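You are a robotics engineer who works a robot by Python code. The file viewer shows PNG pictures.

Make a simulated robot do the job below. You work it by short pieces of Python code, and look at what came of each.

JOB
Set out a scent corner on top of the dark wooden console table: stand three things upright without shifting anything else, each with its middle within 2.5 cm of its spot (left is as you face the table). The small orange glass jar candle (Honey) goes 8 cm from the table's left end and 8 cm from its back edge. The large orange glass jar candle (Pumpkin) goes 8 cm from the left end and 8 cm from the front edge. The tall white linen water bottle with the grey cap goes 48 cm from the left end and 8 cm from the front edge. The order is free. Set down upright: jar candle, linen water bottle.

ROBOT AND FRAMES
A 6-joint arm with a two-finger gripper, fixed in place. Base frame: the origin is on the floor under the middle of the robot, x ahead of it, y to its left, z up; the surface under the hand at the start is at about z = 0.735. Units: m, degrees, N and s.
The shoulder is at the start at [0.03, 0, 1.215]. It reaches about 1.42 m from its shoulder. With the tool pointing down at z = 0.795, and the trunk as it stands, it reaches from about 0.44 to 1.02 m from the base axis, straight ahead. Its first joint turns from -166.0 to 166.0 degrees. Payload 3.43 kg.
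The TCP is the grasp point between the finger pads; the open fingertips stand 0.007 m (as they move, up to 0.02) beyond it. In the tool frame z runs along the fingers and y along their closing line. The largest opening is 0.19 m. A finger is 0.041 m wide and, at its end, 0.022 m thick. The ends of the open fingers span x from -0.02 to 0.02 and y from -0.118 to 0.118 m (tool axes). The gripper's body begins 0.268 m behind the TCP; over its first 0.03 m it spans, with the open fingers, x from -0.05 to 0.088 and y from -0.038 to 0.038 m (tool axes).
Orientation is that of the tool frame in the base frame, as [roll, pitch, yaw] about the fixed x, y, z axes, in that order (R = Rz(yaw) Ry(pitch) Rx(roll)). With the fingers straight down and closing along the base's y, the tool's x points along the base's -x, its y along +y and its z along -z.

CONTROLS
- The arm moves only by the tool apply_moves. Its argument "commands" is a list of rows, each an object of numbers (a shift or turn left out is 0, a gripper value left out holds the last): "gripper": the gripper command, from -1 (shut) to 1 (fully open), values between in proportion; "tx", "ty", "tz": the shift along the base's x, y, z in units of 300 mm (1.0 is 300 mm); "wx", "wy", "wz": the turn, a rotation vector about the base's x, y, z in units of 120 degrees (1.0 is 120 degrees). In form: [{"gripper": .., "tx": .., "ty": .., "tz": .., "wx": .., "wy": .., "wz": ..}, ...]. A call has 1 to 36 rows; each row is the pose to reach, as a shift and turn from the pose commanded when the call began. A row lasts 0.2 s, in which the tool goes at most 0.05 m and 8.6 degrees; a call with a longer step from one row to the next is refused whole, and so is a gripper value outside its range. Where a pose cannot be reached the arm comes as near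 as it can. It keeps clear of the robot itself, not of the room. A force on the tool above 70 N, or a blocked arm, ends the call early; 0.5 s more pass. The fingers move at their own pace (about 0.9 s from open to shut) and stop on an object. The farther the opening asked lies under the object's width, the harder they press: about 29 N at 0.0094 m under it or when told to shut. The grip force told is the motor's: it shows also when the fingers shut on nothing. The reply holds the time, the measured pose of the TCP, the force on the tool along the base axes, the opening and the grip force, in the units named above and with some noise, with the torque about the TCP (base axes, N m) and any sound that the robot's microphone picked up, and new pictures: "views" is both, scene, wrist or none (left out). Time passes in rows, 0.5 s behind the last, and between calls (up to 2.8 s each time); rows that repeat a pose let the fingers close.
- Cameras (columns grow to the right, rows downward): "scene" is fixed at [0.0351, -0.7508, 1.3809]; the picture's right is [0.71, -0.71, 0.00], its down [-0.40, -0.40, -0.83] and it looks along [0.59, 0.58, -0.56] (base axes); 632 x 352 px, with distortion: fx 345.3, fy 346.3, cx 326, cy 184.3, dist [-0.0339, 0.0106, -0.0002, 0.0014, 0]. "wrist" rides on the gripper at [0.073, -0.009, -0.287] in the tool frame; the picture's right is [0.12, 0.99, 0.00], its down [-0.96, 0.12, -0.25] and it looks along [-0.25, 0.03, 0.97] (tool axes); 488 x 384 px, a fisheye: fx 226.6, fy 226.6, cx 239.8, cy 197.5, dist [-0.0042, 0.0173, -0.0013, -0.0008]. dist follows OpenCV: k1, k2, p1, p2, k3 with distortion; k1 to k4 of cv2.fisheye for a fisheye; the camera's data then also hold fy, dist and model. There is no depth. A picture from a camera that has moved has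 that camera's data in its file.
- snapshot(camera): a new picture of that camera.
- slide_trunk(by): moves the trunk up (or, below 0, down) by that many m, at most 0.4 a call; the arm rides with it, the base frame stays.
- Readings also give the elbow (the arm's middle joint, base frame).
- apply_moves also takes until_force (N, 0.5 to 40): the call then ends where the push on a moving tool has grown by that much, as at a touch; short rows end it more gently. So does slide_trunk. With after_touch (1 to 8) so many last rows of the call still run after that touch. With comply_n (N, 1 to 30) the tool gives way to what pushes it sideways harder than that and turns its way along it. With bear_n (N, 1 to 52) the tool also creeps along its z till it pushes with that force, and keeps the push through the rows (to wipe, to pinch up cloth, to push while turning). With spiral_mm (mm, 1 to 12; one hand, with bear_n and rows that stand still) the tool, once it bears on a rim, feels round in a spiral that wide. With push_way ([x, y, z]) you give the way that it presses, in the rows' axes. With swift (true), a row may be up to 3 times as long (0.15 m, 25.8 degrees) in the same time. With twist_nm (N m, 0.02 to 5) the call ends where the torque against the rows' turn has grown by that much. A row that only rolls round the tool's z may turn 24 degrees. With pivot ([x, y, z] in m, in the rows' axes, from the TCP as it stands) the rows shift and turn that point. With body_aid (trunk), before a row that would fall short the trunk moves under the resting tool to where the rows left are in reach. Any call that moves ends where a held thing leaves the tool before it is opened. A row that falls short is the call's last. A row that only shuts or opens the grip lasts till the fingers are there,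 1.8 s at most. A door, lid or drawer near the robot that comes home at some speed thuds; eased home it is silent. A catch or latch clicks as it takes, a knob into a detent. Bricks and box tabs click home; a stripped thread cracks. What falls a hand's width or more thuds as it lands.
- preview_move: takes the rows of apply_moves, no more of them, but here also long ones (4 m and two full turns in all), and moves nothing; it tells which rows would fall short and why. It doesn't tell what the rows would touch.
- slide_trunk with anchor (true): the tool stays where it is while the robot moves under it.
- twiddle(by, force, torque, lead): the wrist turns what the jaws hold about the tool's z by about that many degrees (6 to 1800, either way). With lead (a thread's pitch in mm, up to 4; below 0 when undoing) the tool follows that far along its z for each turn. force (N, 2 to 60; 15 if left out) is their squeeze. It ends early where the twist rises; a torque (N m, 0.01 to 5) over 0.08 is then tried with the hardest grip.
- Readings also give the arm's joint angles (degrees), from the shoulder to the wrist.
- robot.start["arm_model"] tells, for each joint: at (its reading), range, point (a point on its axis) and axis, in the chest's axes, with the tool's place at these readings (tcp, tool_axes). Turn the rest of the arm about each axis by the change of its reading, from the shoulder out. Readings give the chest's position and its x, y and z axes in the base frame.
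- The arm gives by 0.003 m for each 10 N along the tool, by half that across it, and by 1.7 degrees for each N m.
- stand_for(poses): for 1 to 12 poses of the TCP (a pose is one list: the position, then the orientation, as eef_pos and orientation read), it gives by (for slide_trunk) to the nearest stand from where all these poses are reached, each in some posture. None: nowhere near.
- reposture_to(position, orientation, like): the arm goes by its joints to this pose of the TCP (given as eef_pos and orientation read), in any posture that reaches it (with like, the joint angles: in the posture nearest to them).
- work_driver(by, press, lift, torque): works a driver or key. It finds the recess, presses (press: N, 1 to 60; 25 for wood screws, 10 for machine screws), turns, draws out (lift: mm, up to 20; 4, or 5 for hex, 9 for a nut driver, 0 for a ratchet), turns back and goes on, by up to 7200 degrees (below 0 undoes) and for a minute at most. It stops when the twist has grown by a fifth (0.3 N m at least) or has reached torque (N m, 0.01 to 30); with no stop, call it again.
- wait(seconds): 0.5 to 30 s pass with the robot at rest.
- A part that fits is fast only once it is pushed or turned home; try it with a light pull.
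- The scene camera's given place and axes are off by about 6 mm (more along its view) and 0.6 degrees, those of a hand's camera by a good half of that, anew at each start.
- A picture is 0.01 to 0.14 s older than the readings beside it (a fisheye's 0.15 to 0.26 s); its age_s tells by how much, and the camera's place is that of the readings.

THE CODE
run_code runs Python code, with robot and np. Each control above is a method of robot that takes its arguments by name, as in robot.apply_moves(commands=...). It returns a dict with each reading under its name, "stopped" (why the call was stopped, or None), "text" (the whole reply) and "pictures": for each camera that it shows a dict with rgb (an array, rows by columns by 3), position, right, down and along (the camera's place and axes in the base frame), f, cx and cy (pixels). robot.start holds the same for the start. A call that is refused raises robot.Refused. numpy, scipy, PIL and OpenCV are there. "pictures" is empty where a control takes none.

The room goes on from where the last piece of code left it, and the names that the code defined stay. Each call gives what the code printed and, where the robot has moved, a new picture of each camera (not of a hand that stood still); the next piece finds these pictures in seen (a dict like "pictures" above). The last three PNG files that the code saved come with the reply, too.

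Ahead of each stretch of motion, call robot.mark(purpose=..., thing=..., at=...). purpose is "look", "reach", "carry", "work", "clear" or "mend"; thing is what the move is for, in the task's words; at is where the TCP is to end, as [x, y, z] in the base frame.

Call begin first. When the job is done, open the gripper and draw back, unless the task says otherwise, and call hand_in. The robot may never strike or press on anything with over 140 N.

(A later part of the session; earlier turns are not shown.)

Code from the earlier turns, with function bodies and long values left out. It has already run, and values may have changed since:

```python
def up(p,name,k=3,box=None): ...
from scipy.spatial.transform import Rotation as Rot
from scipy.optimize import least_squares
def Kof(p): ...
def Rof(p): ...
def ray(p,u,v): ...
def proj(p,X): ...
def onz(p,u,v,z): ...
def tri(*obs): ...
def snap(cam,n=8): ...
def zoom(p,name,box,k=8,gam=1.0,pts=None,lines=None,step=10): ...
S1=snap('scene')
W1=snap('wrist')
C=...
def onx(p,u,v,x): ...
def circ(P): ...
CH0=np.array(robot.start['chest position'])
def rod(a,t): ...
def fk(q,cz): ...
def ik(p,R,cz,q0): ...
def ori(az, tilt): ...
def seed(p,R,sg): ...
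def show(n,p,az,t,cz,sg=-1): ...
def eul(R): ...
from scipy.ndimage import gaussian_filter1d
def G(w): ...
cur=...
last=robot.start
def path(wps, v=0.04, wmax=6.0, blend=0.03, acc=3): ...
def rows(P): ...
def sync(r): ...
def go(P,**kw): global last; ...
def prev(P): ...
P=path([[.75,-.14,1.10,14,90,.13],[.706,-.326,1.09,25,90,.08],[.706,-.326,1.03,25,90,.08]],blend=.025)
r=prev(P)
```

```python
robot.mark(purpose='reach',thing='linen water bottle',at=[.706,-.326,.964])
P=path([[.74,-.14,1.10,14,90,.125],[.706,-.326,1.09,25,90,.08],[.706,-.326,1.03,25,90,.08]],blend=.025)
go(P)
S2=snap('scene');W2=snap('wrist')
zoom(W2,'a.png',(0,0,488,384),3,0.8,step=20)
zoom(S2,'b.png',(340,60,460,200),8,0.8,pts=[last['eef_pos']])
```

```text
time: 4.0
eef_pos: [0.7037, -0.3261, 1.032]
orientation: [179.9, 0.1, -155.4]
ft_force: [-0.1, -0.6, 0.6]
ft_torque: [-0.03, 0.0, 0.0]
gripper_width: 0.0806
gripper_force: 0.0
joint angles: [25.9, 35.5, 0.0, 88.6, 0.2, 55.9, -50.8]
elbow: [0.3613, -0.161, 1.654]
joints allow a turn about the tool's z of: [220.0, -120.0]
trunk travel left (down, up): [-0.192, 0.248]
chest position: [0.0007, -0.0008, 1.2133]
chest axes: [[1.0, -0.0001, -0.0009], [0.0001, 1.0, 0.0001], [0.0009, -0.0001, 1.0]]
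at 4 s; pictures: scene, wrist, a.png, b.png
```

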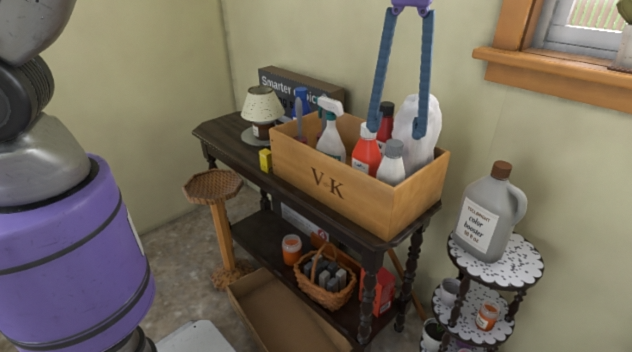

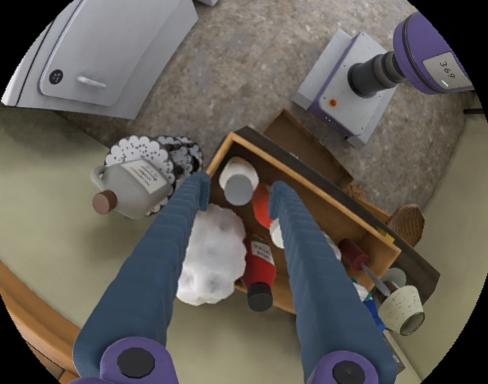

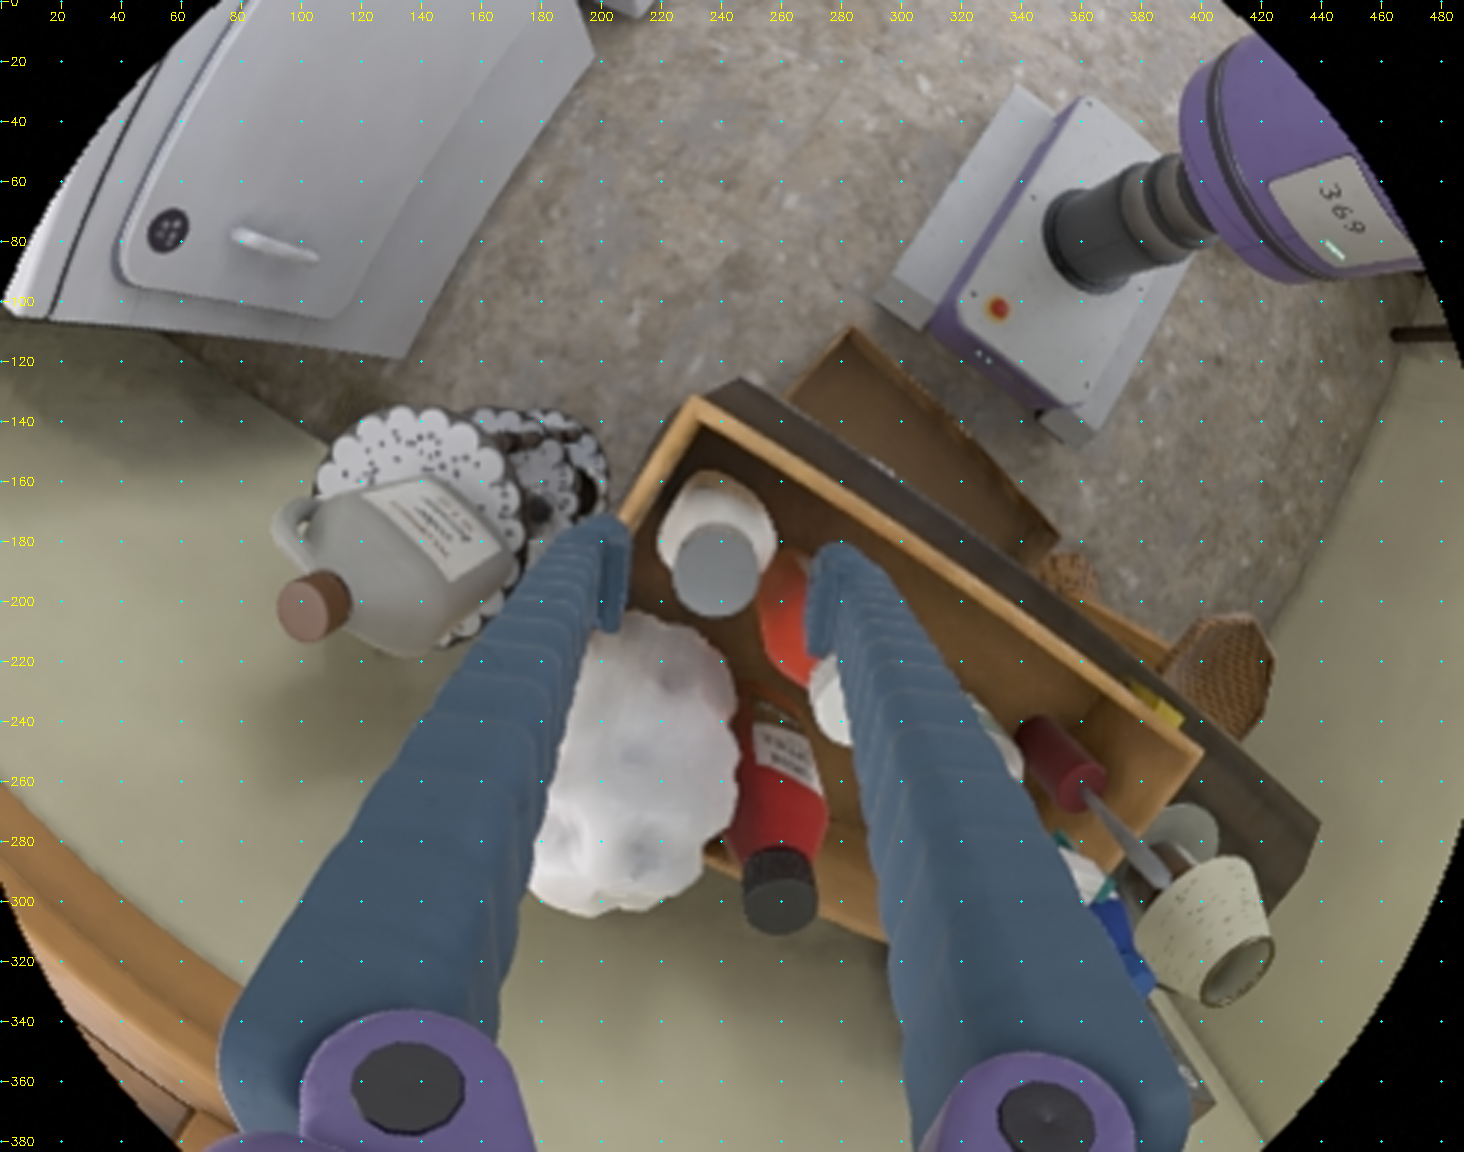

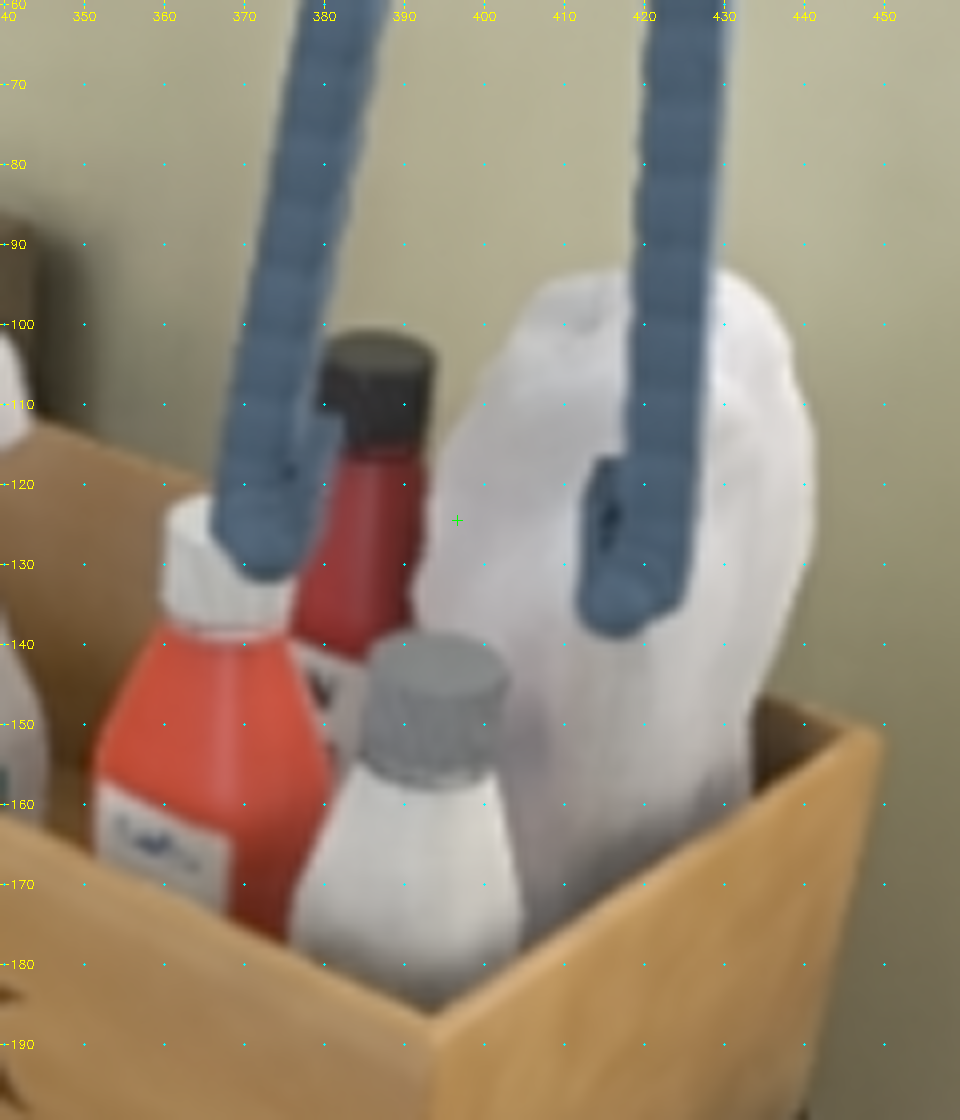

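```python
E2=dict(last)
zoom(W2,'a.png',(190,100,310,230),9,0.7,pts=[last['eef_pos']])
zoom(W2,'b.png',(85,110,215,230),10,0.7)
zoom(W2,'c.png',(330,170,460,345),7,0.7)
print({k:v for k,v in W2.items() if k!='rgb'})
```

```text
{'position': array([ 0.6436, -0.3662,  1.3195]), 'right': array([-0.5234,  0.8521,  0.0029]), 'down': array([0.8254, 0.5062, 0.2497]), 'along': array([ 0.2113,  0.133 , -0.9683]), 'f': 226.6, 'cx': 239.8, 'cy': 197.5, 'fy': 226.6, 'dist': array([-0.0042,  0.0173, -0.0013, -0.0008]), 'model': 'fisheye', 'age_s': 0.25}
at 4 s; pictures: a.png, b.png, c.png
```

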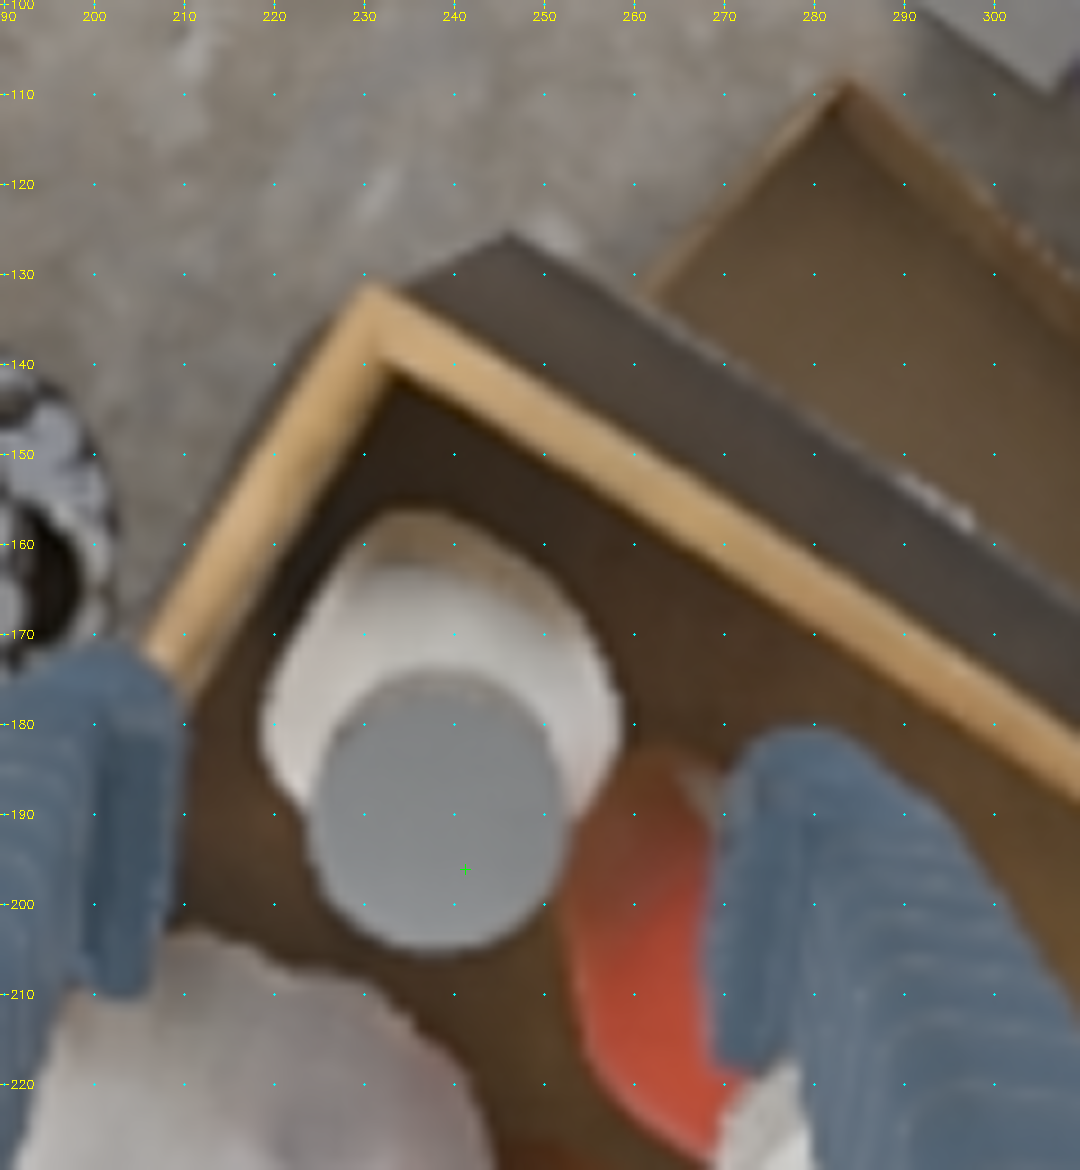

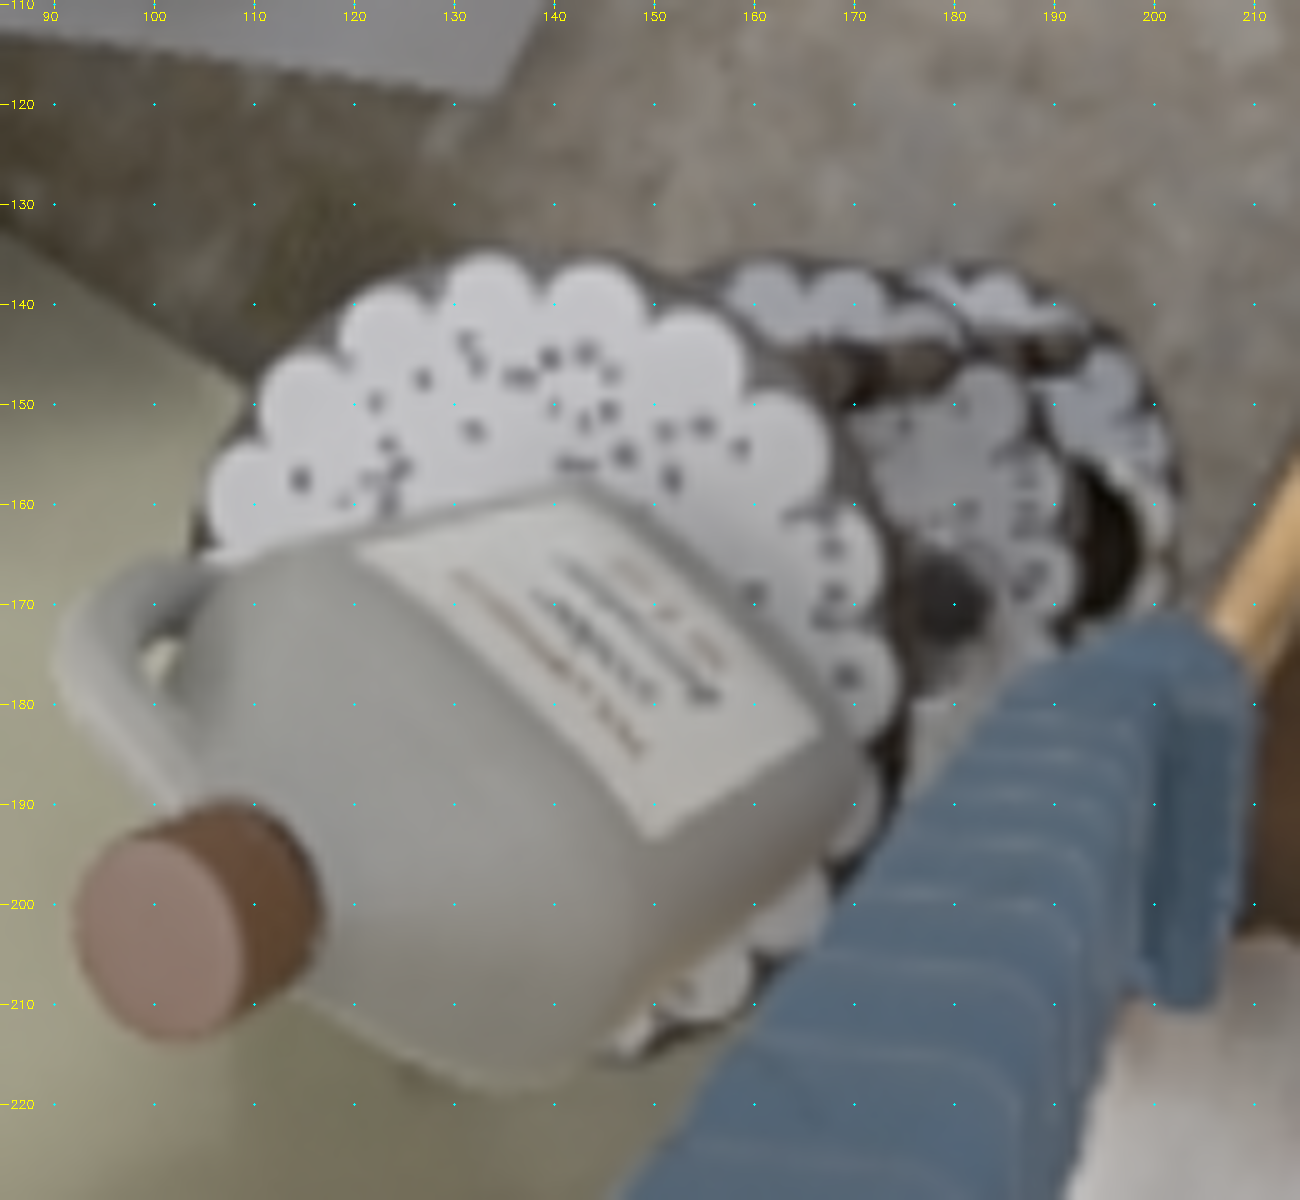

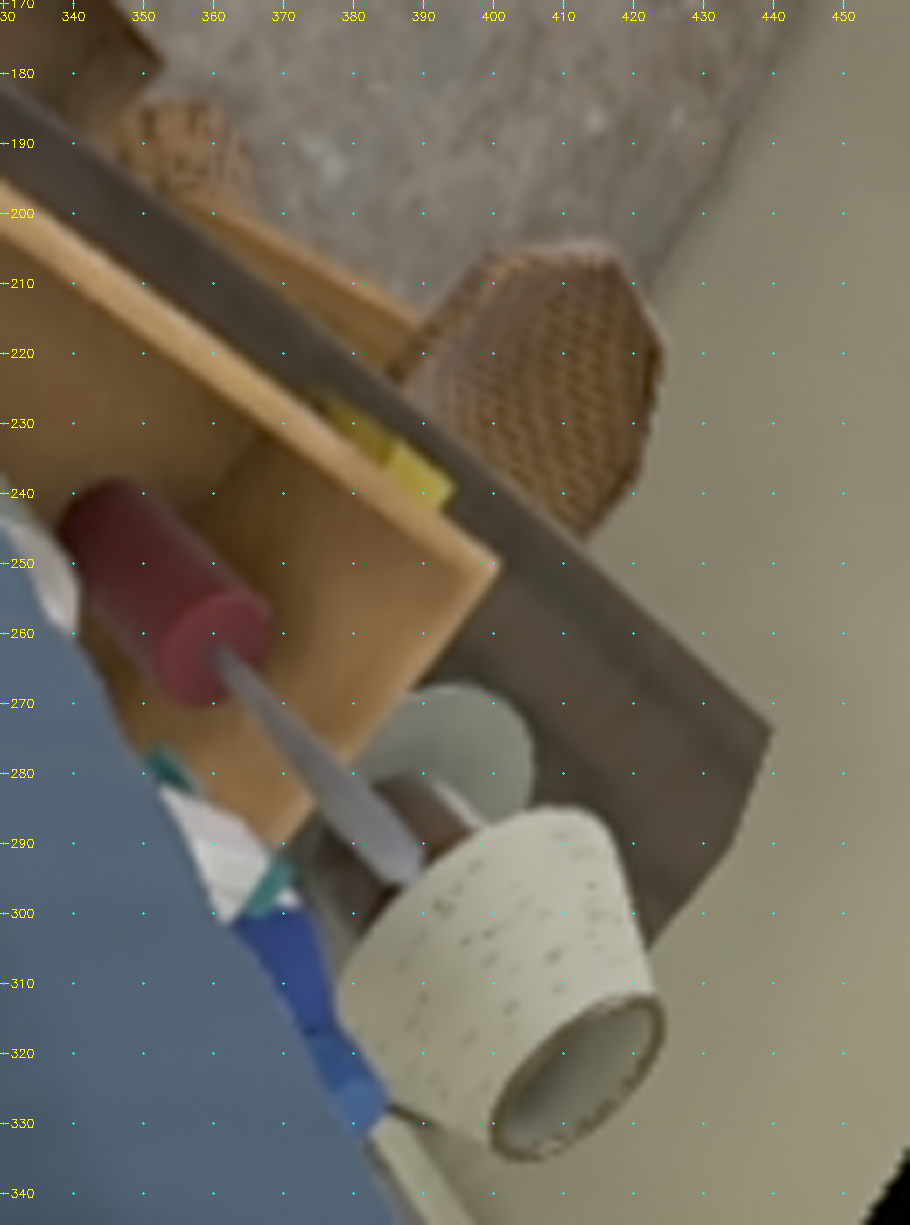

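```python
V={'S':S1,'W1':W1,'W2':W2}
O={k:{'S':a,'W1':b} for k,(a,b) in C.items() if k not in('crBL','yel','signRb')}
def add(view,d):
    for k,q in d.items(): O.setdefault(k,{})[view]=q
add('W2',dict(grey=(237.9,191.4),crFR=(230.7,130.8),crFL=(401.2,250),brown=(100.6,203.5),lamp=(412,323.5),tabFL1=(440,273.8),tabFL2=(434,290),black=(259.7,300),lTL=(150,193.7),lTR=(120,164.5),lBR=(141.3,160),lBL=(166.7,183),dot=(114.7,157.5),cb1=(353,178.5),cb2=(283.7,108),estop=(332.3,102),appl=(198,18.5)))
add('S',dict(lTL=(465.7,196.2),lTR=(499,216),lBR=(485.5,253.7),lBL=(455,232.5),dot=(526.3,271.7),cb1=(225.5,285.5)))
add('W1',dict(cb2=(200.5,67),estop=(235.3,36.7),appl=(105.7,39)))
Rt=Rot.from_euler('xyz',E2['orientation'],degrees=True).as_matrix()
camT=np.array([.073,-.009,-.287]); camR=Rt.T@Rof(W2); print(Rt.T@(W2['position']-E2['eef_pos']),camR.T)
def corr(p,d):
    q=dict(p);R=Rof(p);R2=R@Rot.from_rotvec(d[3:]).as_matrix()
    q['position']=p['position']+R@d[:3];q['right'],q['down'],q['along']=R2.T;return q
extra=[]
def BA(verbose=True):
    global VC,X,dS,dW
    names=[k for k in O if len(O[k])>1];vs=[v for v in V if v!='S']
    x0=np.r_[np.zeros(12+6*len(vs)),np.ravel([tri(*[(V[v],*q) for v,q in O[k].items()])[0] for k in names])]
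    def un(x):
        c={'S':corr(V['S'],x[:6])}
        for i,v in enumerate(vs): c[v]=corr(V[v],x[6:12]+x[12+6*i:18+6*i])
        return c,dict(zip(names,x[12+6*len(vs):].reshape(-1,3)))
    def f(x):
        c,Xs=un(x);r=[x[:3]/[.005,.005,.008],x[3:6]/.008,x[6:9]/.003,x[9:12]/.005,x[12:12+6*len(vs)]/np.tile([.0007]*3+[.0015]*3,len(vs))]
        for v in V:
            ks=[k for k in names if v in O[k]]
            if ks: r.append(((proj(c[v],[Xs[k] for k in ks])-np.array([O[k][v] for k in ks]))/.5).ravel())
        t=dict(W2);t['position']=camT;t['right'],t['down'],t['along']=camR.T;t=corr(t,x[6:12])
        for (u,v,z) in [(240.5,175.5,.008),(237.5,215,-.015)]: r.append([onz(t,u,v,z)[1]/.001])
        for e in extra: r.append(np.atleast_1d(e(c,Xs)))
        return np.concatenate(r)
    s=least_squares(f,x0,loss='soft_l1',x_scale=.005);VC,X=un(s.x);dS=s.x[:6];dW=s.x[6:12]
    print('dS',dS,'dW',dW,'cost',s.cost)
    if verbose:
        for k in names: print(k,X[k],{v:round(float(np.linalg.norm(proj(VC[v],X[k])[0]-q)),1) for v,q in O[k].items()})
BA()
Sc=VC['S'];W2c=VC['W2'];W1c=VC['W1']
print('cap dia',np.linalg.norm(onz(W2c,223.5,191,X['grey'][2])-onz(W2c,252.3,192,X['grey'][2])))
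g=X['grey'];n=(Sc['position']-g)*[1,1,0];n/=np.linalg.norm(n)
print([ (h,proj(Sc,g+n*.0215-[0,0,h])[0]) for h in (0,.03,.035,.04)])
print('body',[onz(W2c,*q,.885) for q in [(218.4,179),(258.7,180),(235,162),(250,168)]])
print('table',onz(W2c,246,125.5,.725),[onz(W1c,*q,.725) for q in [(428.8,131),(435,155.5),(424.5,205.5),(409.7,224.3),(312,93.7)]])
```

```text
[ 0.0708 -0.0109 -0.2876] [[ 0.1212  0.9926 -0.0014]
 [-0.9616  0.1171 -0.2478]
 [-0.2458  0.0313  0.9688]]
dS [ 0.0005  0.0014 -0.0026  0.0032  0.0033 -0.0013] dW [ 0.0015  0.0015  0.0002  0.0045 -0.0012 -0.0015] cost 10.150818224419929
tabFL1 [0.6027 0.6485 0.7283] {'S': 0.5, 'W1': 0.2, 'W2': 0.5}
tabFL2 [0.6789 0.6996 0.7296] {'S': 0.2, 'W1': 0.2, 'W2': 0.4}
tabBL1 [0.8661 0.7029 0.7272] {'S': 0.2, 'W1': 0.1}
crFL [0.637  0.1096 0.9039] {'S': 0.1, 'W1': 0.3, 'W2': 0.3}
crFR [ 0.6363 -0.3874  0.905 ] {'S': 0.2, 'W1': 0.4, 'W2': 0.4}
grey [ 0.7088 -0.3268  0.984 ] {'S': 0.3, 'W1': 0.4, 'W2': 0.4}
white [ 0.7287 -0.2275  0.9937] {'S': 0.1, 'W1': 0.0}
black [ 0.8477 -0.198   1.0119] {'S': 0.4, 'W1': 0.2, 'W2': 0.4}
brown [ 0.8816 -0.544   0.9383] {'S': 0.1, 'W1': 0.4, 'W2': 0.3}
blue [0.8257 0.1621 0.9798] {'S': 0.8, 'W1': 0.2}
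lamp [0.7885 0.3538 0.9398] {'S': 0.3, 'W1': 0.2, 'W2': 0.3}
signL [0.9892 0.6519 0.9233] {'S': 0.3, 'W1': 0.2}
signR [0.9875 0.167  0.9241] {'S': 0.1, 'W1': 0.0}
signLb [1.0712 0.655  0.9238] {'S': 0.3, 'W1': 0.2}
lTL [ 0.8543 -0.4845  0.8237] {'W2': 0.2, 'S': 0.2}
lTR [ 0.8314 -0.5866  0.8252] {'W2': 0.2, 'S': 0.1}
lBR [ 0.8336 -0.5873  0.6902] {'W2': 0.2, 'S': 0.2}
lBL [ 0.853  -0.4844  0.6913] {'W2': 0.1, 'S': 0.1}
dot [ 0.884  -0.69    0.6574] {'W2': 0.1, 'S': 0.1}
cb1 [0.454  0.305  0.1211] {'W2': 0.9, 'S': 0.4}
cb2 [ 0.3629 -0.261   0.1138] {'W2': 0.0, 'W1': 0.0}
estop [ 0.2165 -0.0836  0.2363] {'W2': 0.0, 'W1': 0.0}
appl [ 0.1048 -0.9882  0.0295] {'W2': 0.1, 'W1': 0.1}
cap dia 0.04378385374136104
[(0, array([393.8325, 146.4312])), (0.03, array([392.5017, 157.0747])), (0.035, array([392.2845, 158.8094])), (0.04, array([392.0686, 160.5332]))]
body [array([ 0.7274, -0.361 ,  0.885 ]), array([ 0.688, -0.293,  0.885]), array([ 0.6822, -0.3506,  0.885 ]), array([ 0.677, -0.32 ,  0.885])]
table [ 0.5995 -0.3716  0.725 ] [array([0.6011, 0.6522, 0.725 ]), array([0.6787, 0.7054, 0.725 ]), array([0.8667, 0.7047, 0.725 ]), array([0.9438, 0.651 , 0.725 ]), array([0.5971, 0.1898, 0.725 ])]
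at 4 s; pictures: none, as the robot has not moved
```

```python
camT=np.array([.071,-.0107,-.287]);BA(False);print(X['grey'],X['tabFL1'],X['tabFL2'])
sync(last)
g=X['grey']
robot.mark(purpose='reach',thing='linen water bottle',at=[float(g[0]),float(g[1]),.971])
P=path([[g[0],g[1],1.0,25,90,.075],[g[0],g[1],.971,25,90,.07]],v=.02,blend=.005,acc=2)
P=np.r_[P,[list(P[-1,:5])+[.052]],[list(P[-1,:5])+[0]]]
go(P)
S3=snap('scene');W3=snap('wrist')
zoom(W3,'a.png',(170,120,320,260),6,0.8,step=20)
zoom(S3,'b.png',(340,90,460,200),7,0.8,pts=[last['eef_pos']])
```

```text
dS [-0.0005  0.0013 -0.0027  0.003   0.0029 -0.0008] dW [ 0.0029  0.0016  0.0002  0.0049 -0.0008 -0.0011] cost 10.464013160714877
[ 0.7082 -0.3256  0.9835] [0.6021 0.6511 0.7278] [0.6785 0.7024 0.7289]
time: 6.8
eef_pos: [0.7101, -0.3251, 0.9714]
orientation: [179.9, -0.1, -154.9]
ft_force: [-0.1, 1.3, -1.6]
mean force: [0.17, 0.22, -0.09]
ft_torque: [0.03, -0.03, -0.02]
gripper_width: 0.0437
gripper_force: 28.4
joint angles: [25.6, 39.0, 0.0, 90.9, -0.1, 50.0, -50.6]
elbow: [0.3848, -0.1714, 1.6295]
joints allow a turn about the tool's z of: [220.0, -120.0]
trunk travel left (down, up): [-0.192, 0.248]
chest position: [0.0007, -0.0008, 1.2133]
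chest axes: [[1.0, -0.0001, -0.0009], [0.0001, 1.0, 0.0001], [0.0009, -0.0001, 1.0]]
at 7 s; pictures: scene, wrist, a.png, b.png
```

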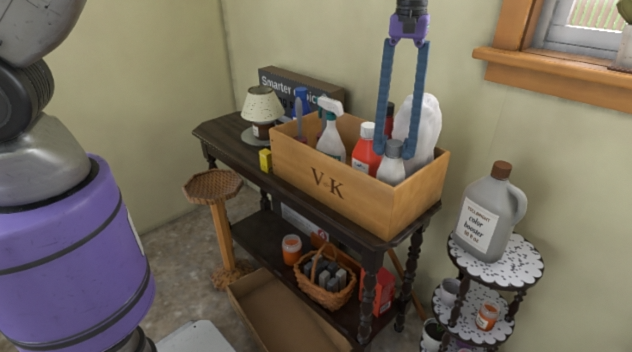

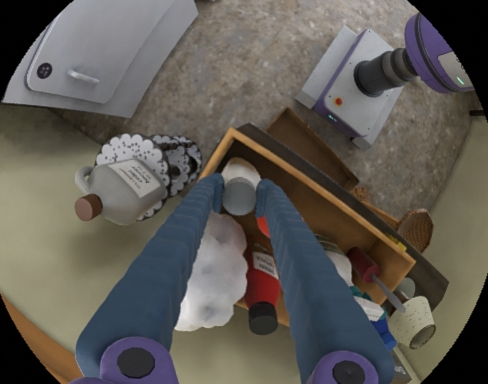

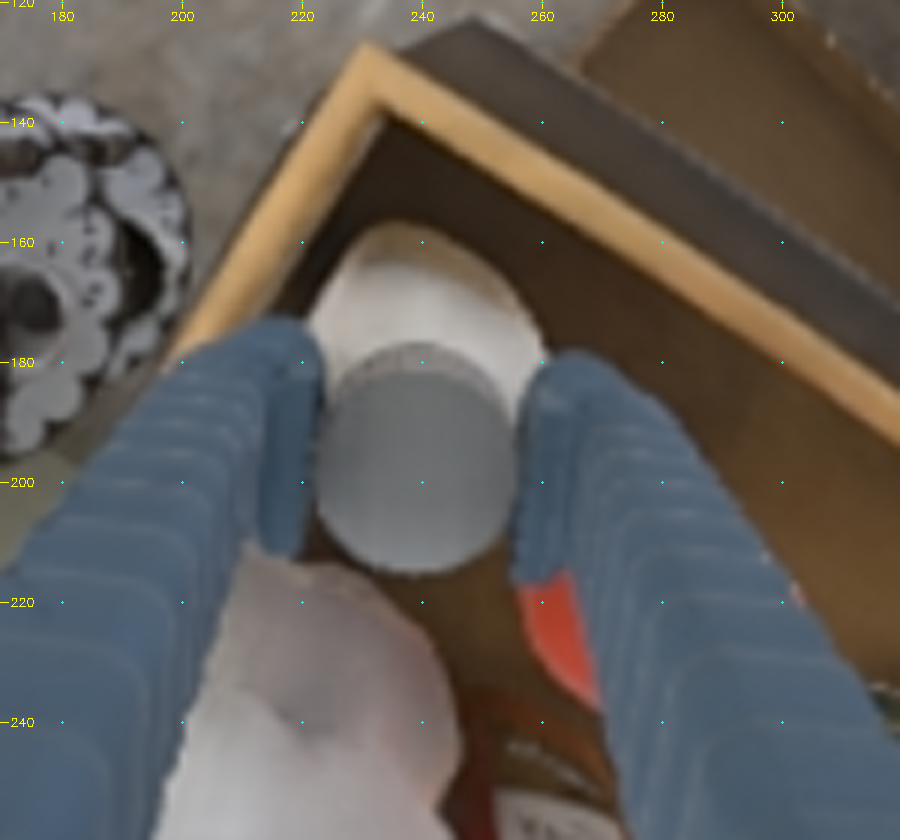

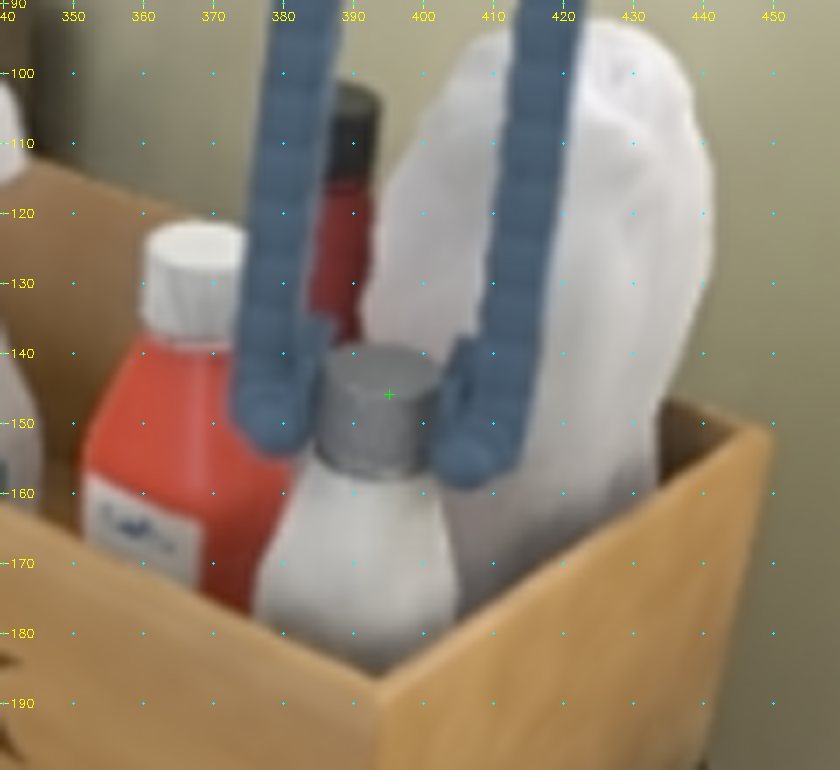

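```python
print('brush',tri((VC['S'],297.8,98),(VC['W1'],280,125)))
robot.mark(purpose='carry',thing='linen water bottle',at=[.681,.224,.962])
x,y=cur['p'][:2]
P=path([[x,y,1.205,25,90,0],[.625,-.24,1.215,25,90,0],[.625,.10,1.215,25,90,0],[.681,.226,1.20,25,90,0],[.681,.226,1.06,25,90,0]],v=.038,blend=.022,acc=4)
print(len(P));print(P[:,:3]);r=prev(P)
if 'every row' in r['text'] and len(P)<=36:
    go(P)
    S4=snap('scene');W4=snap('wrist');E4=dict(last)
    zoom(W4,'a.png',(0,0,488,384),3,0.7,step=20)
    zoom(S4,'b.png',(180,40,340,190),7,0.7,pts=[last['eef_pos']])
```

```text
brush (array([0.7298, 0.0669, 0.9933]), [0.0006, 0.0006])
29
[[ 0.7082 -0.3256  0.9775]
 [ 0.7082 -0.3256  0.9934]
 [ 0.7082 -0.3256  1.0185]
 [ 0.7082 -0.3256  1.053 ]
 [ 0.7082 -0.3256  1.0903]
 [ 0.7082 -0.3256  1.1275]
 [ 0.708  -0.3253  1.1648]
 [ 0.7004 -0.3175  1.1992]
 [ 0.6756 -0.292   1.2088]
 [ 0.65   -0.2652  1.212 ]
 [ 0.6299 -0.2342  1.2144]
 [ 0.6252 -0.1974  1.215 ]
 [ 0.625  -0.1601  1.215 ]
 [ 0.625  -0.1229  1.215 ]
 [ 0.625  -0.0856  1.215 ]
 [ 0.625  -0.0483  1.215 ]
 [ 0.625  -0.011   1.215 ]
 [ 0.625   0.0262  1.215 ]
 [ 0.6252  0.0635  1.215 ]
 [ 0.6288  0.1005  1.214 ]
 [ 0.6409  0.1355  1.2107]
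 [ 0.6559  0.1695  1.2067]
 [ 0.6708  0.2031  1.2011]
 [ 0.6803  0.2245  1.1755]
 [ 0.681   0.226   1.1383]
 [ 0.681   0.226   1.1047]
 [ 0.681   0.226   1.0805]
 [ 0.681   0.226   1.0656]
 [ 0.681   0.226   1.06  ]]
every row is in reach
time: 13.0
eef_pos: [0.6834, 0.2268, 1.0607]
orientation: [-180.0, -0.1, -154.9]
ft_force: [-0.4, 0.3, -3.7]
ft_torque: [0.02, -0.04, 0.01]
gripper_width: 0.0437
gripper_force: 28.8
joint angles: [-19.2, 29.0, 0.0, 96.8, -0.1, 54.3, -5.9]
elbow: [0.3283, 0.102, 1.6903]
joints allow a turn about the tool's z of: [170.0, -160.0]
trunk travel left (down, up): [-0.192, 0.248]
chest position: [0.0008, -0.0005, 1.2133]
chest axes: [[1.0, 0.0, -0.001], [0.0, 1.0, -0.0002], [0.001, 0.0002, 1.0]]
at 13 s; pictures: scene, wrist, a.png, b.png
```

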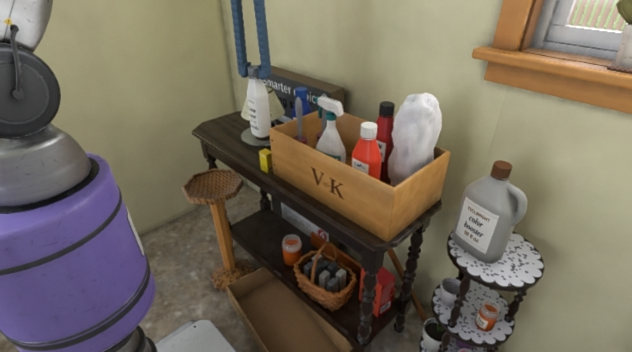

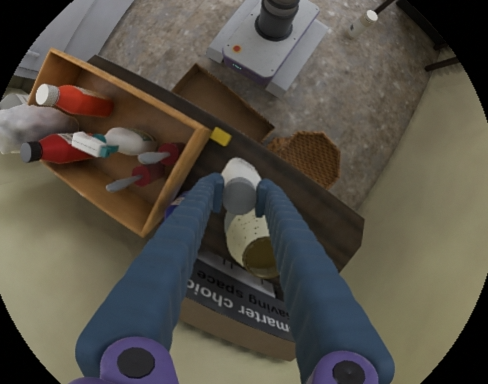

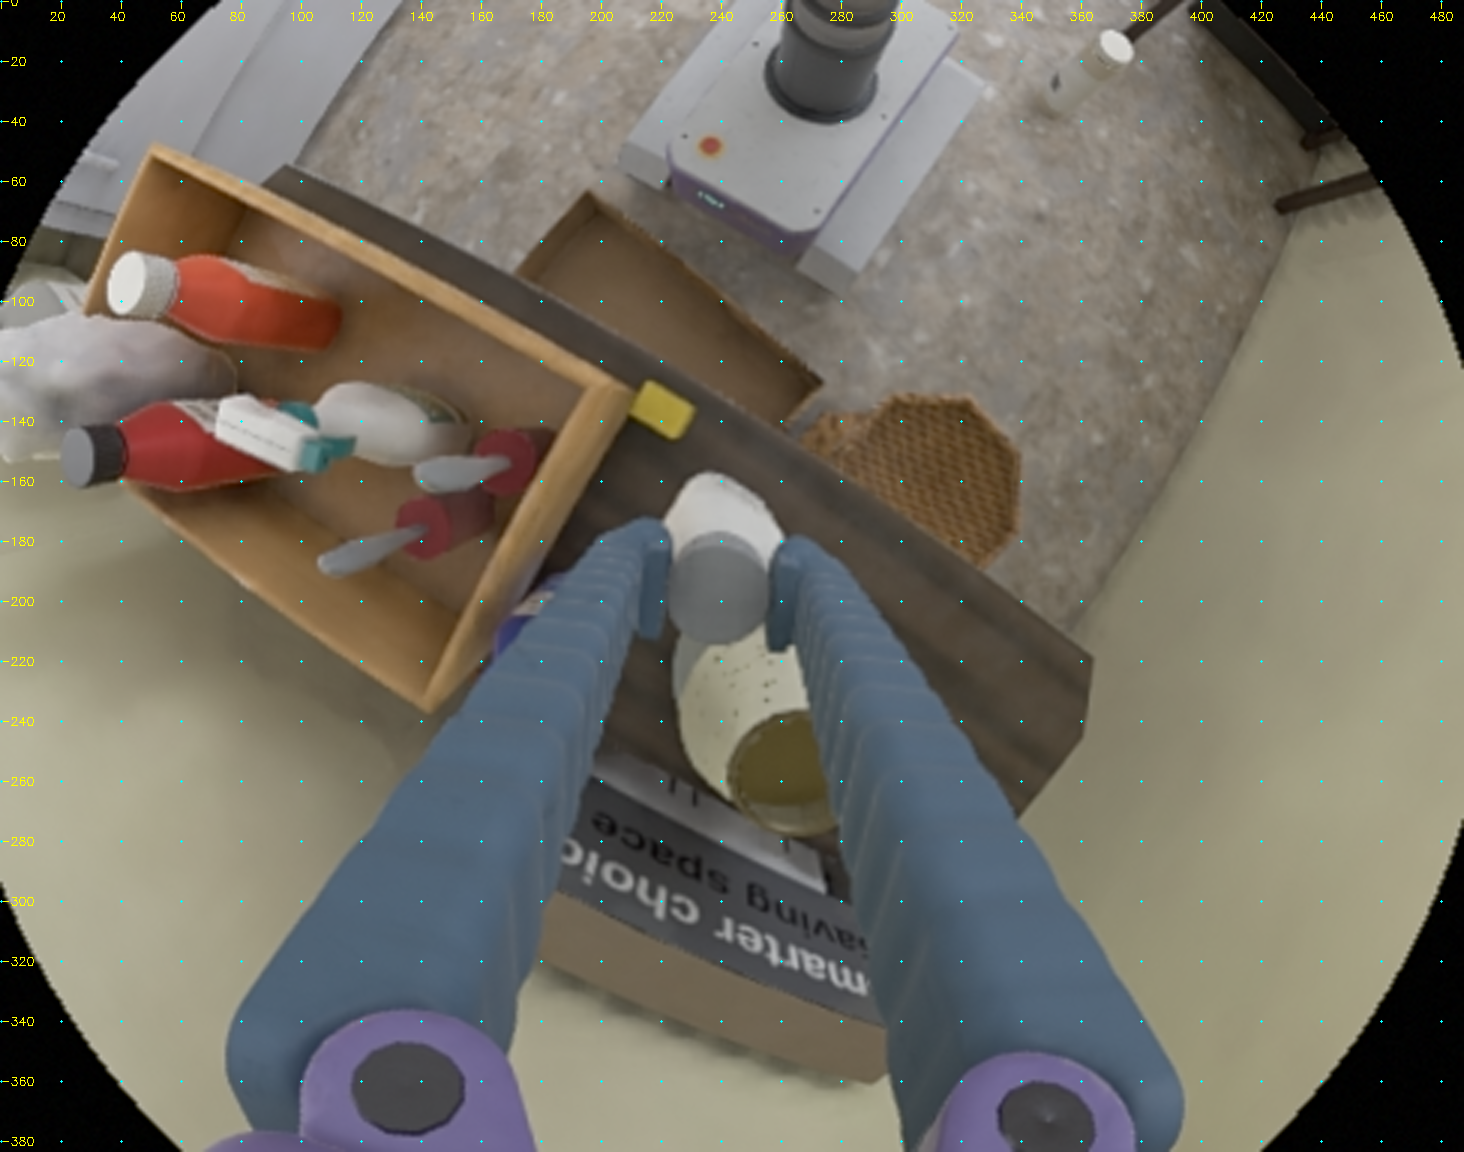

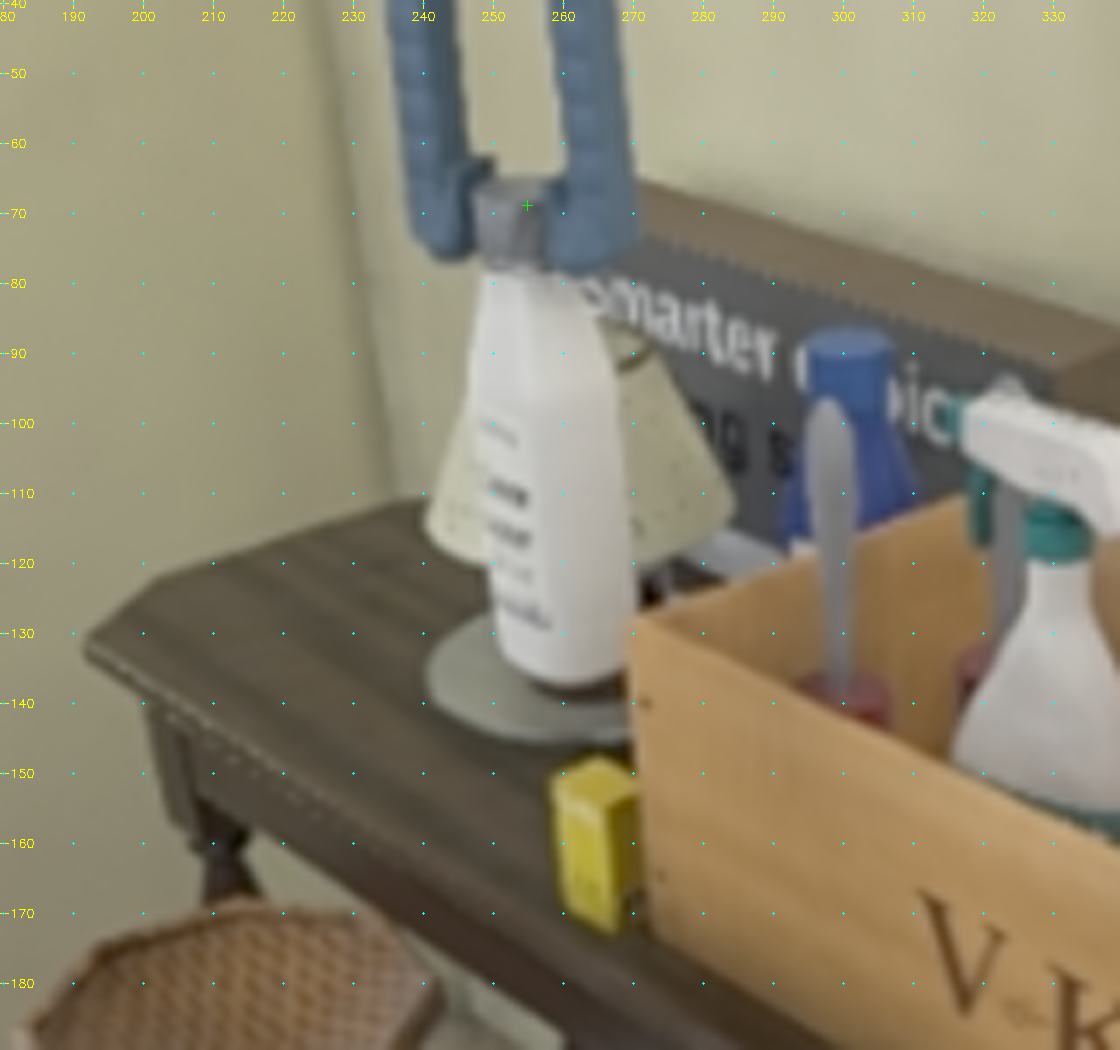

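```python
zoom(W4,'a.png',(190,110,380,285),7,0.7)
zoom(W4,'b.png',(10,35,250,245),5,0.7)
zoom(W4,'c.png',(330,0,400,50),12,1.0)
```

```text
at 13 s; pictures: a.png, b.png, c.png
```

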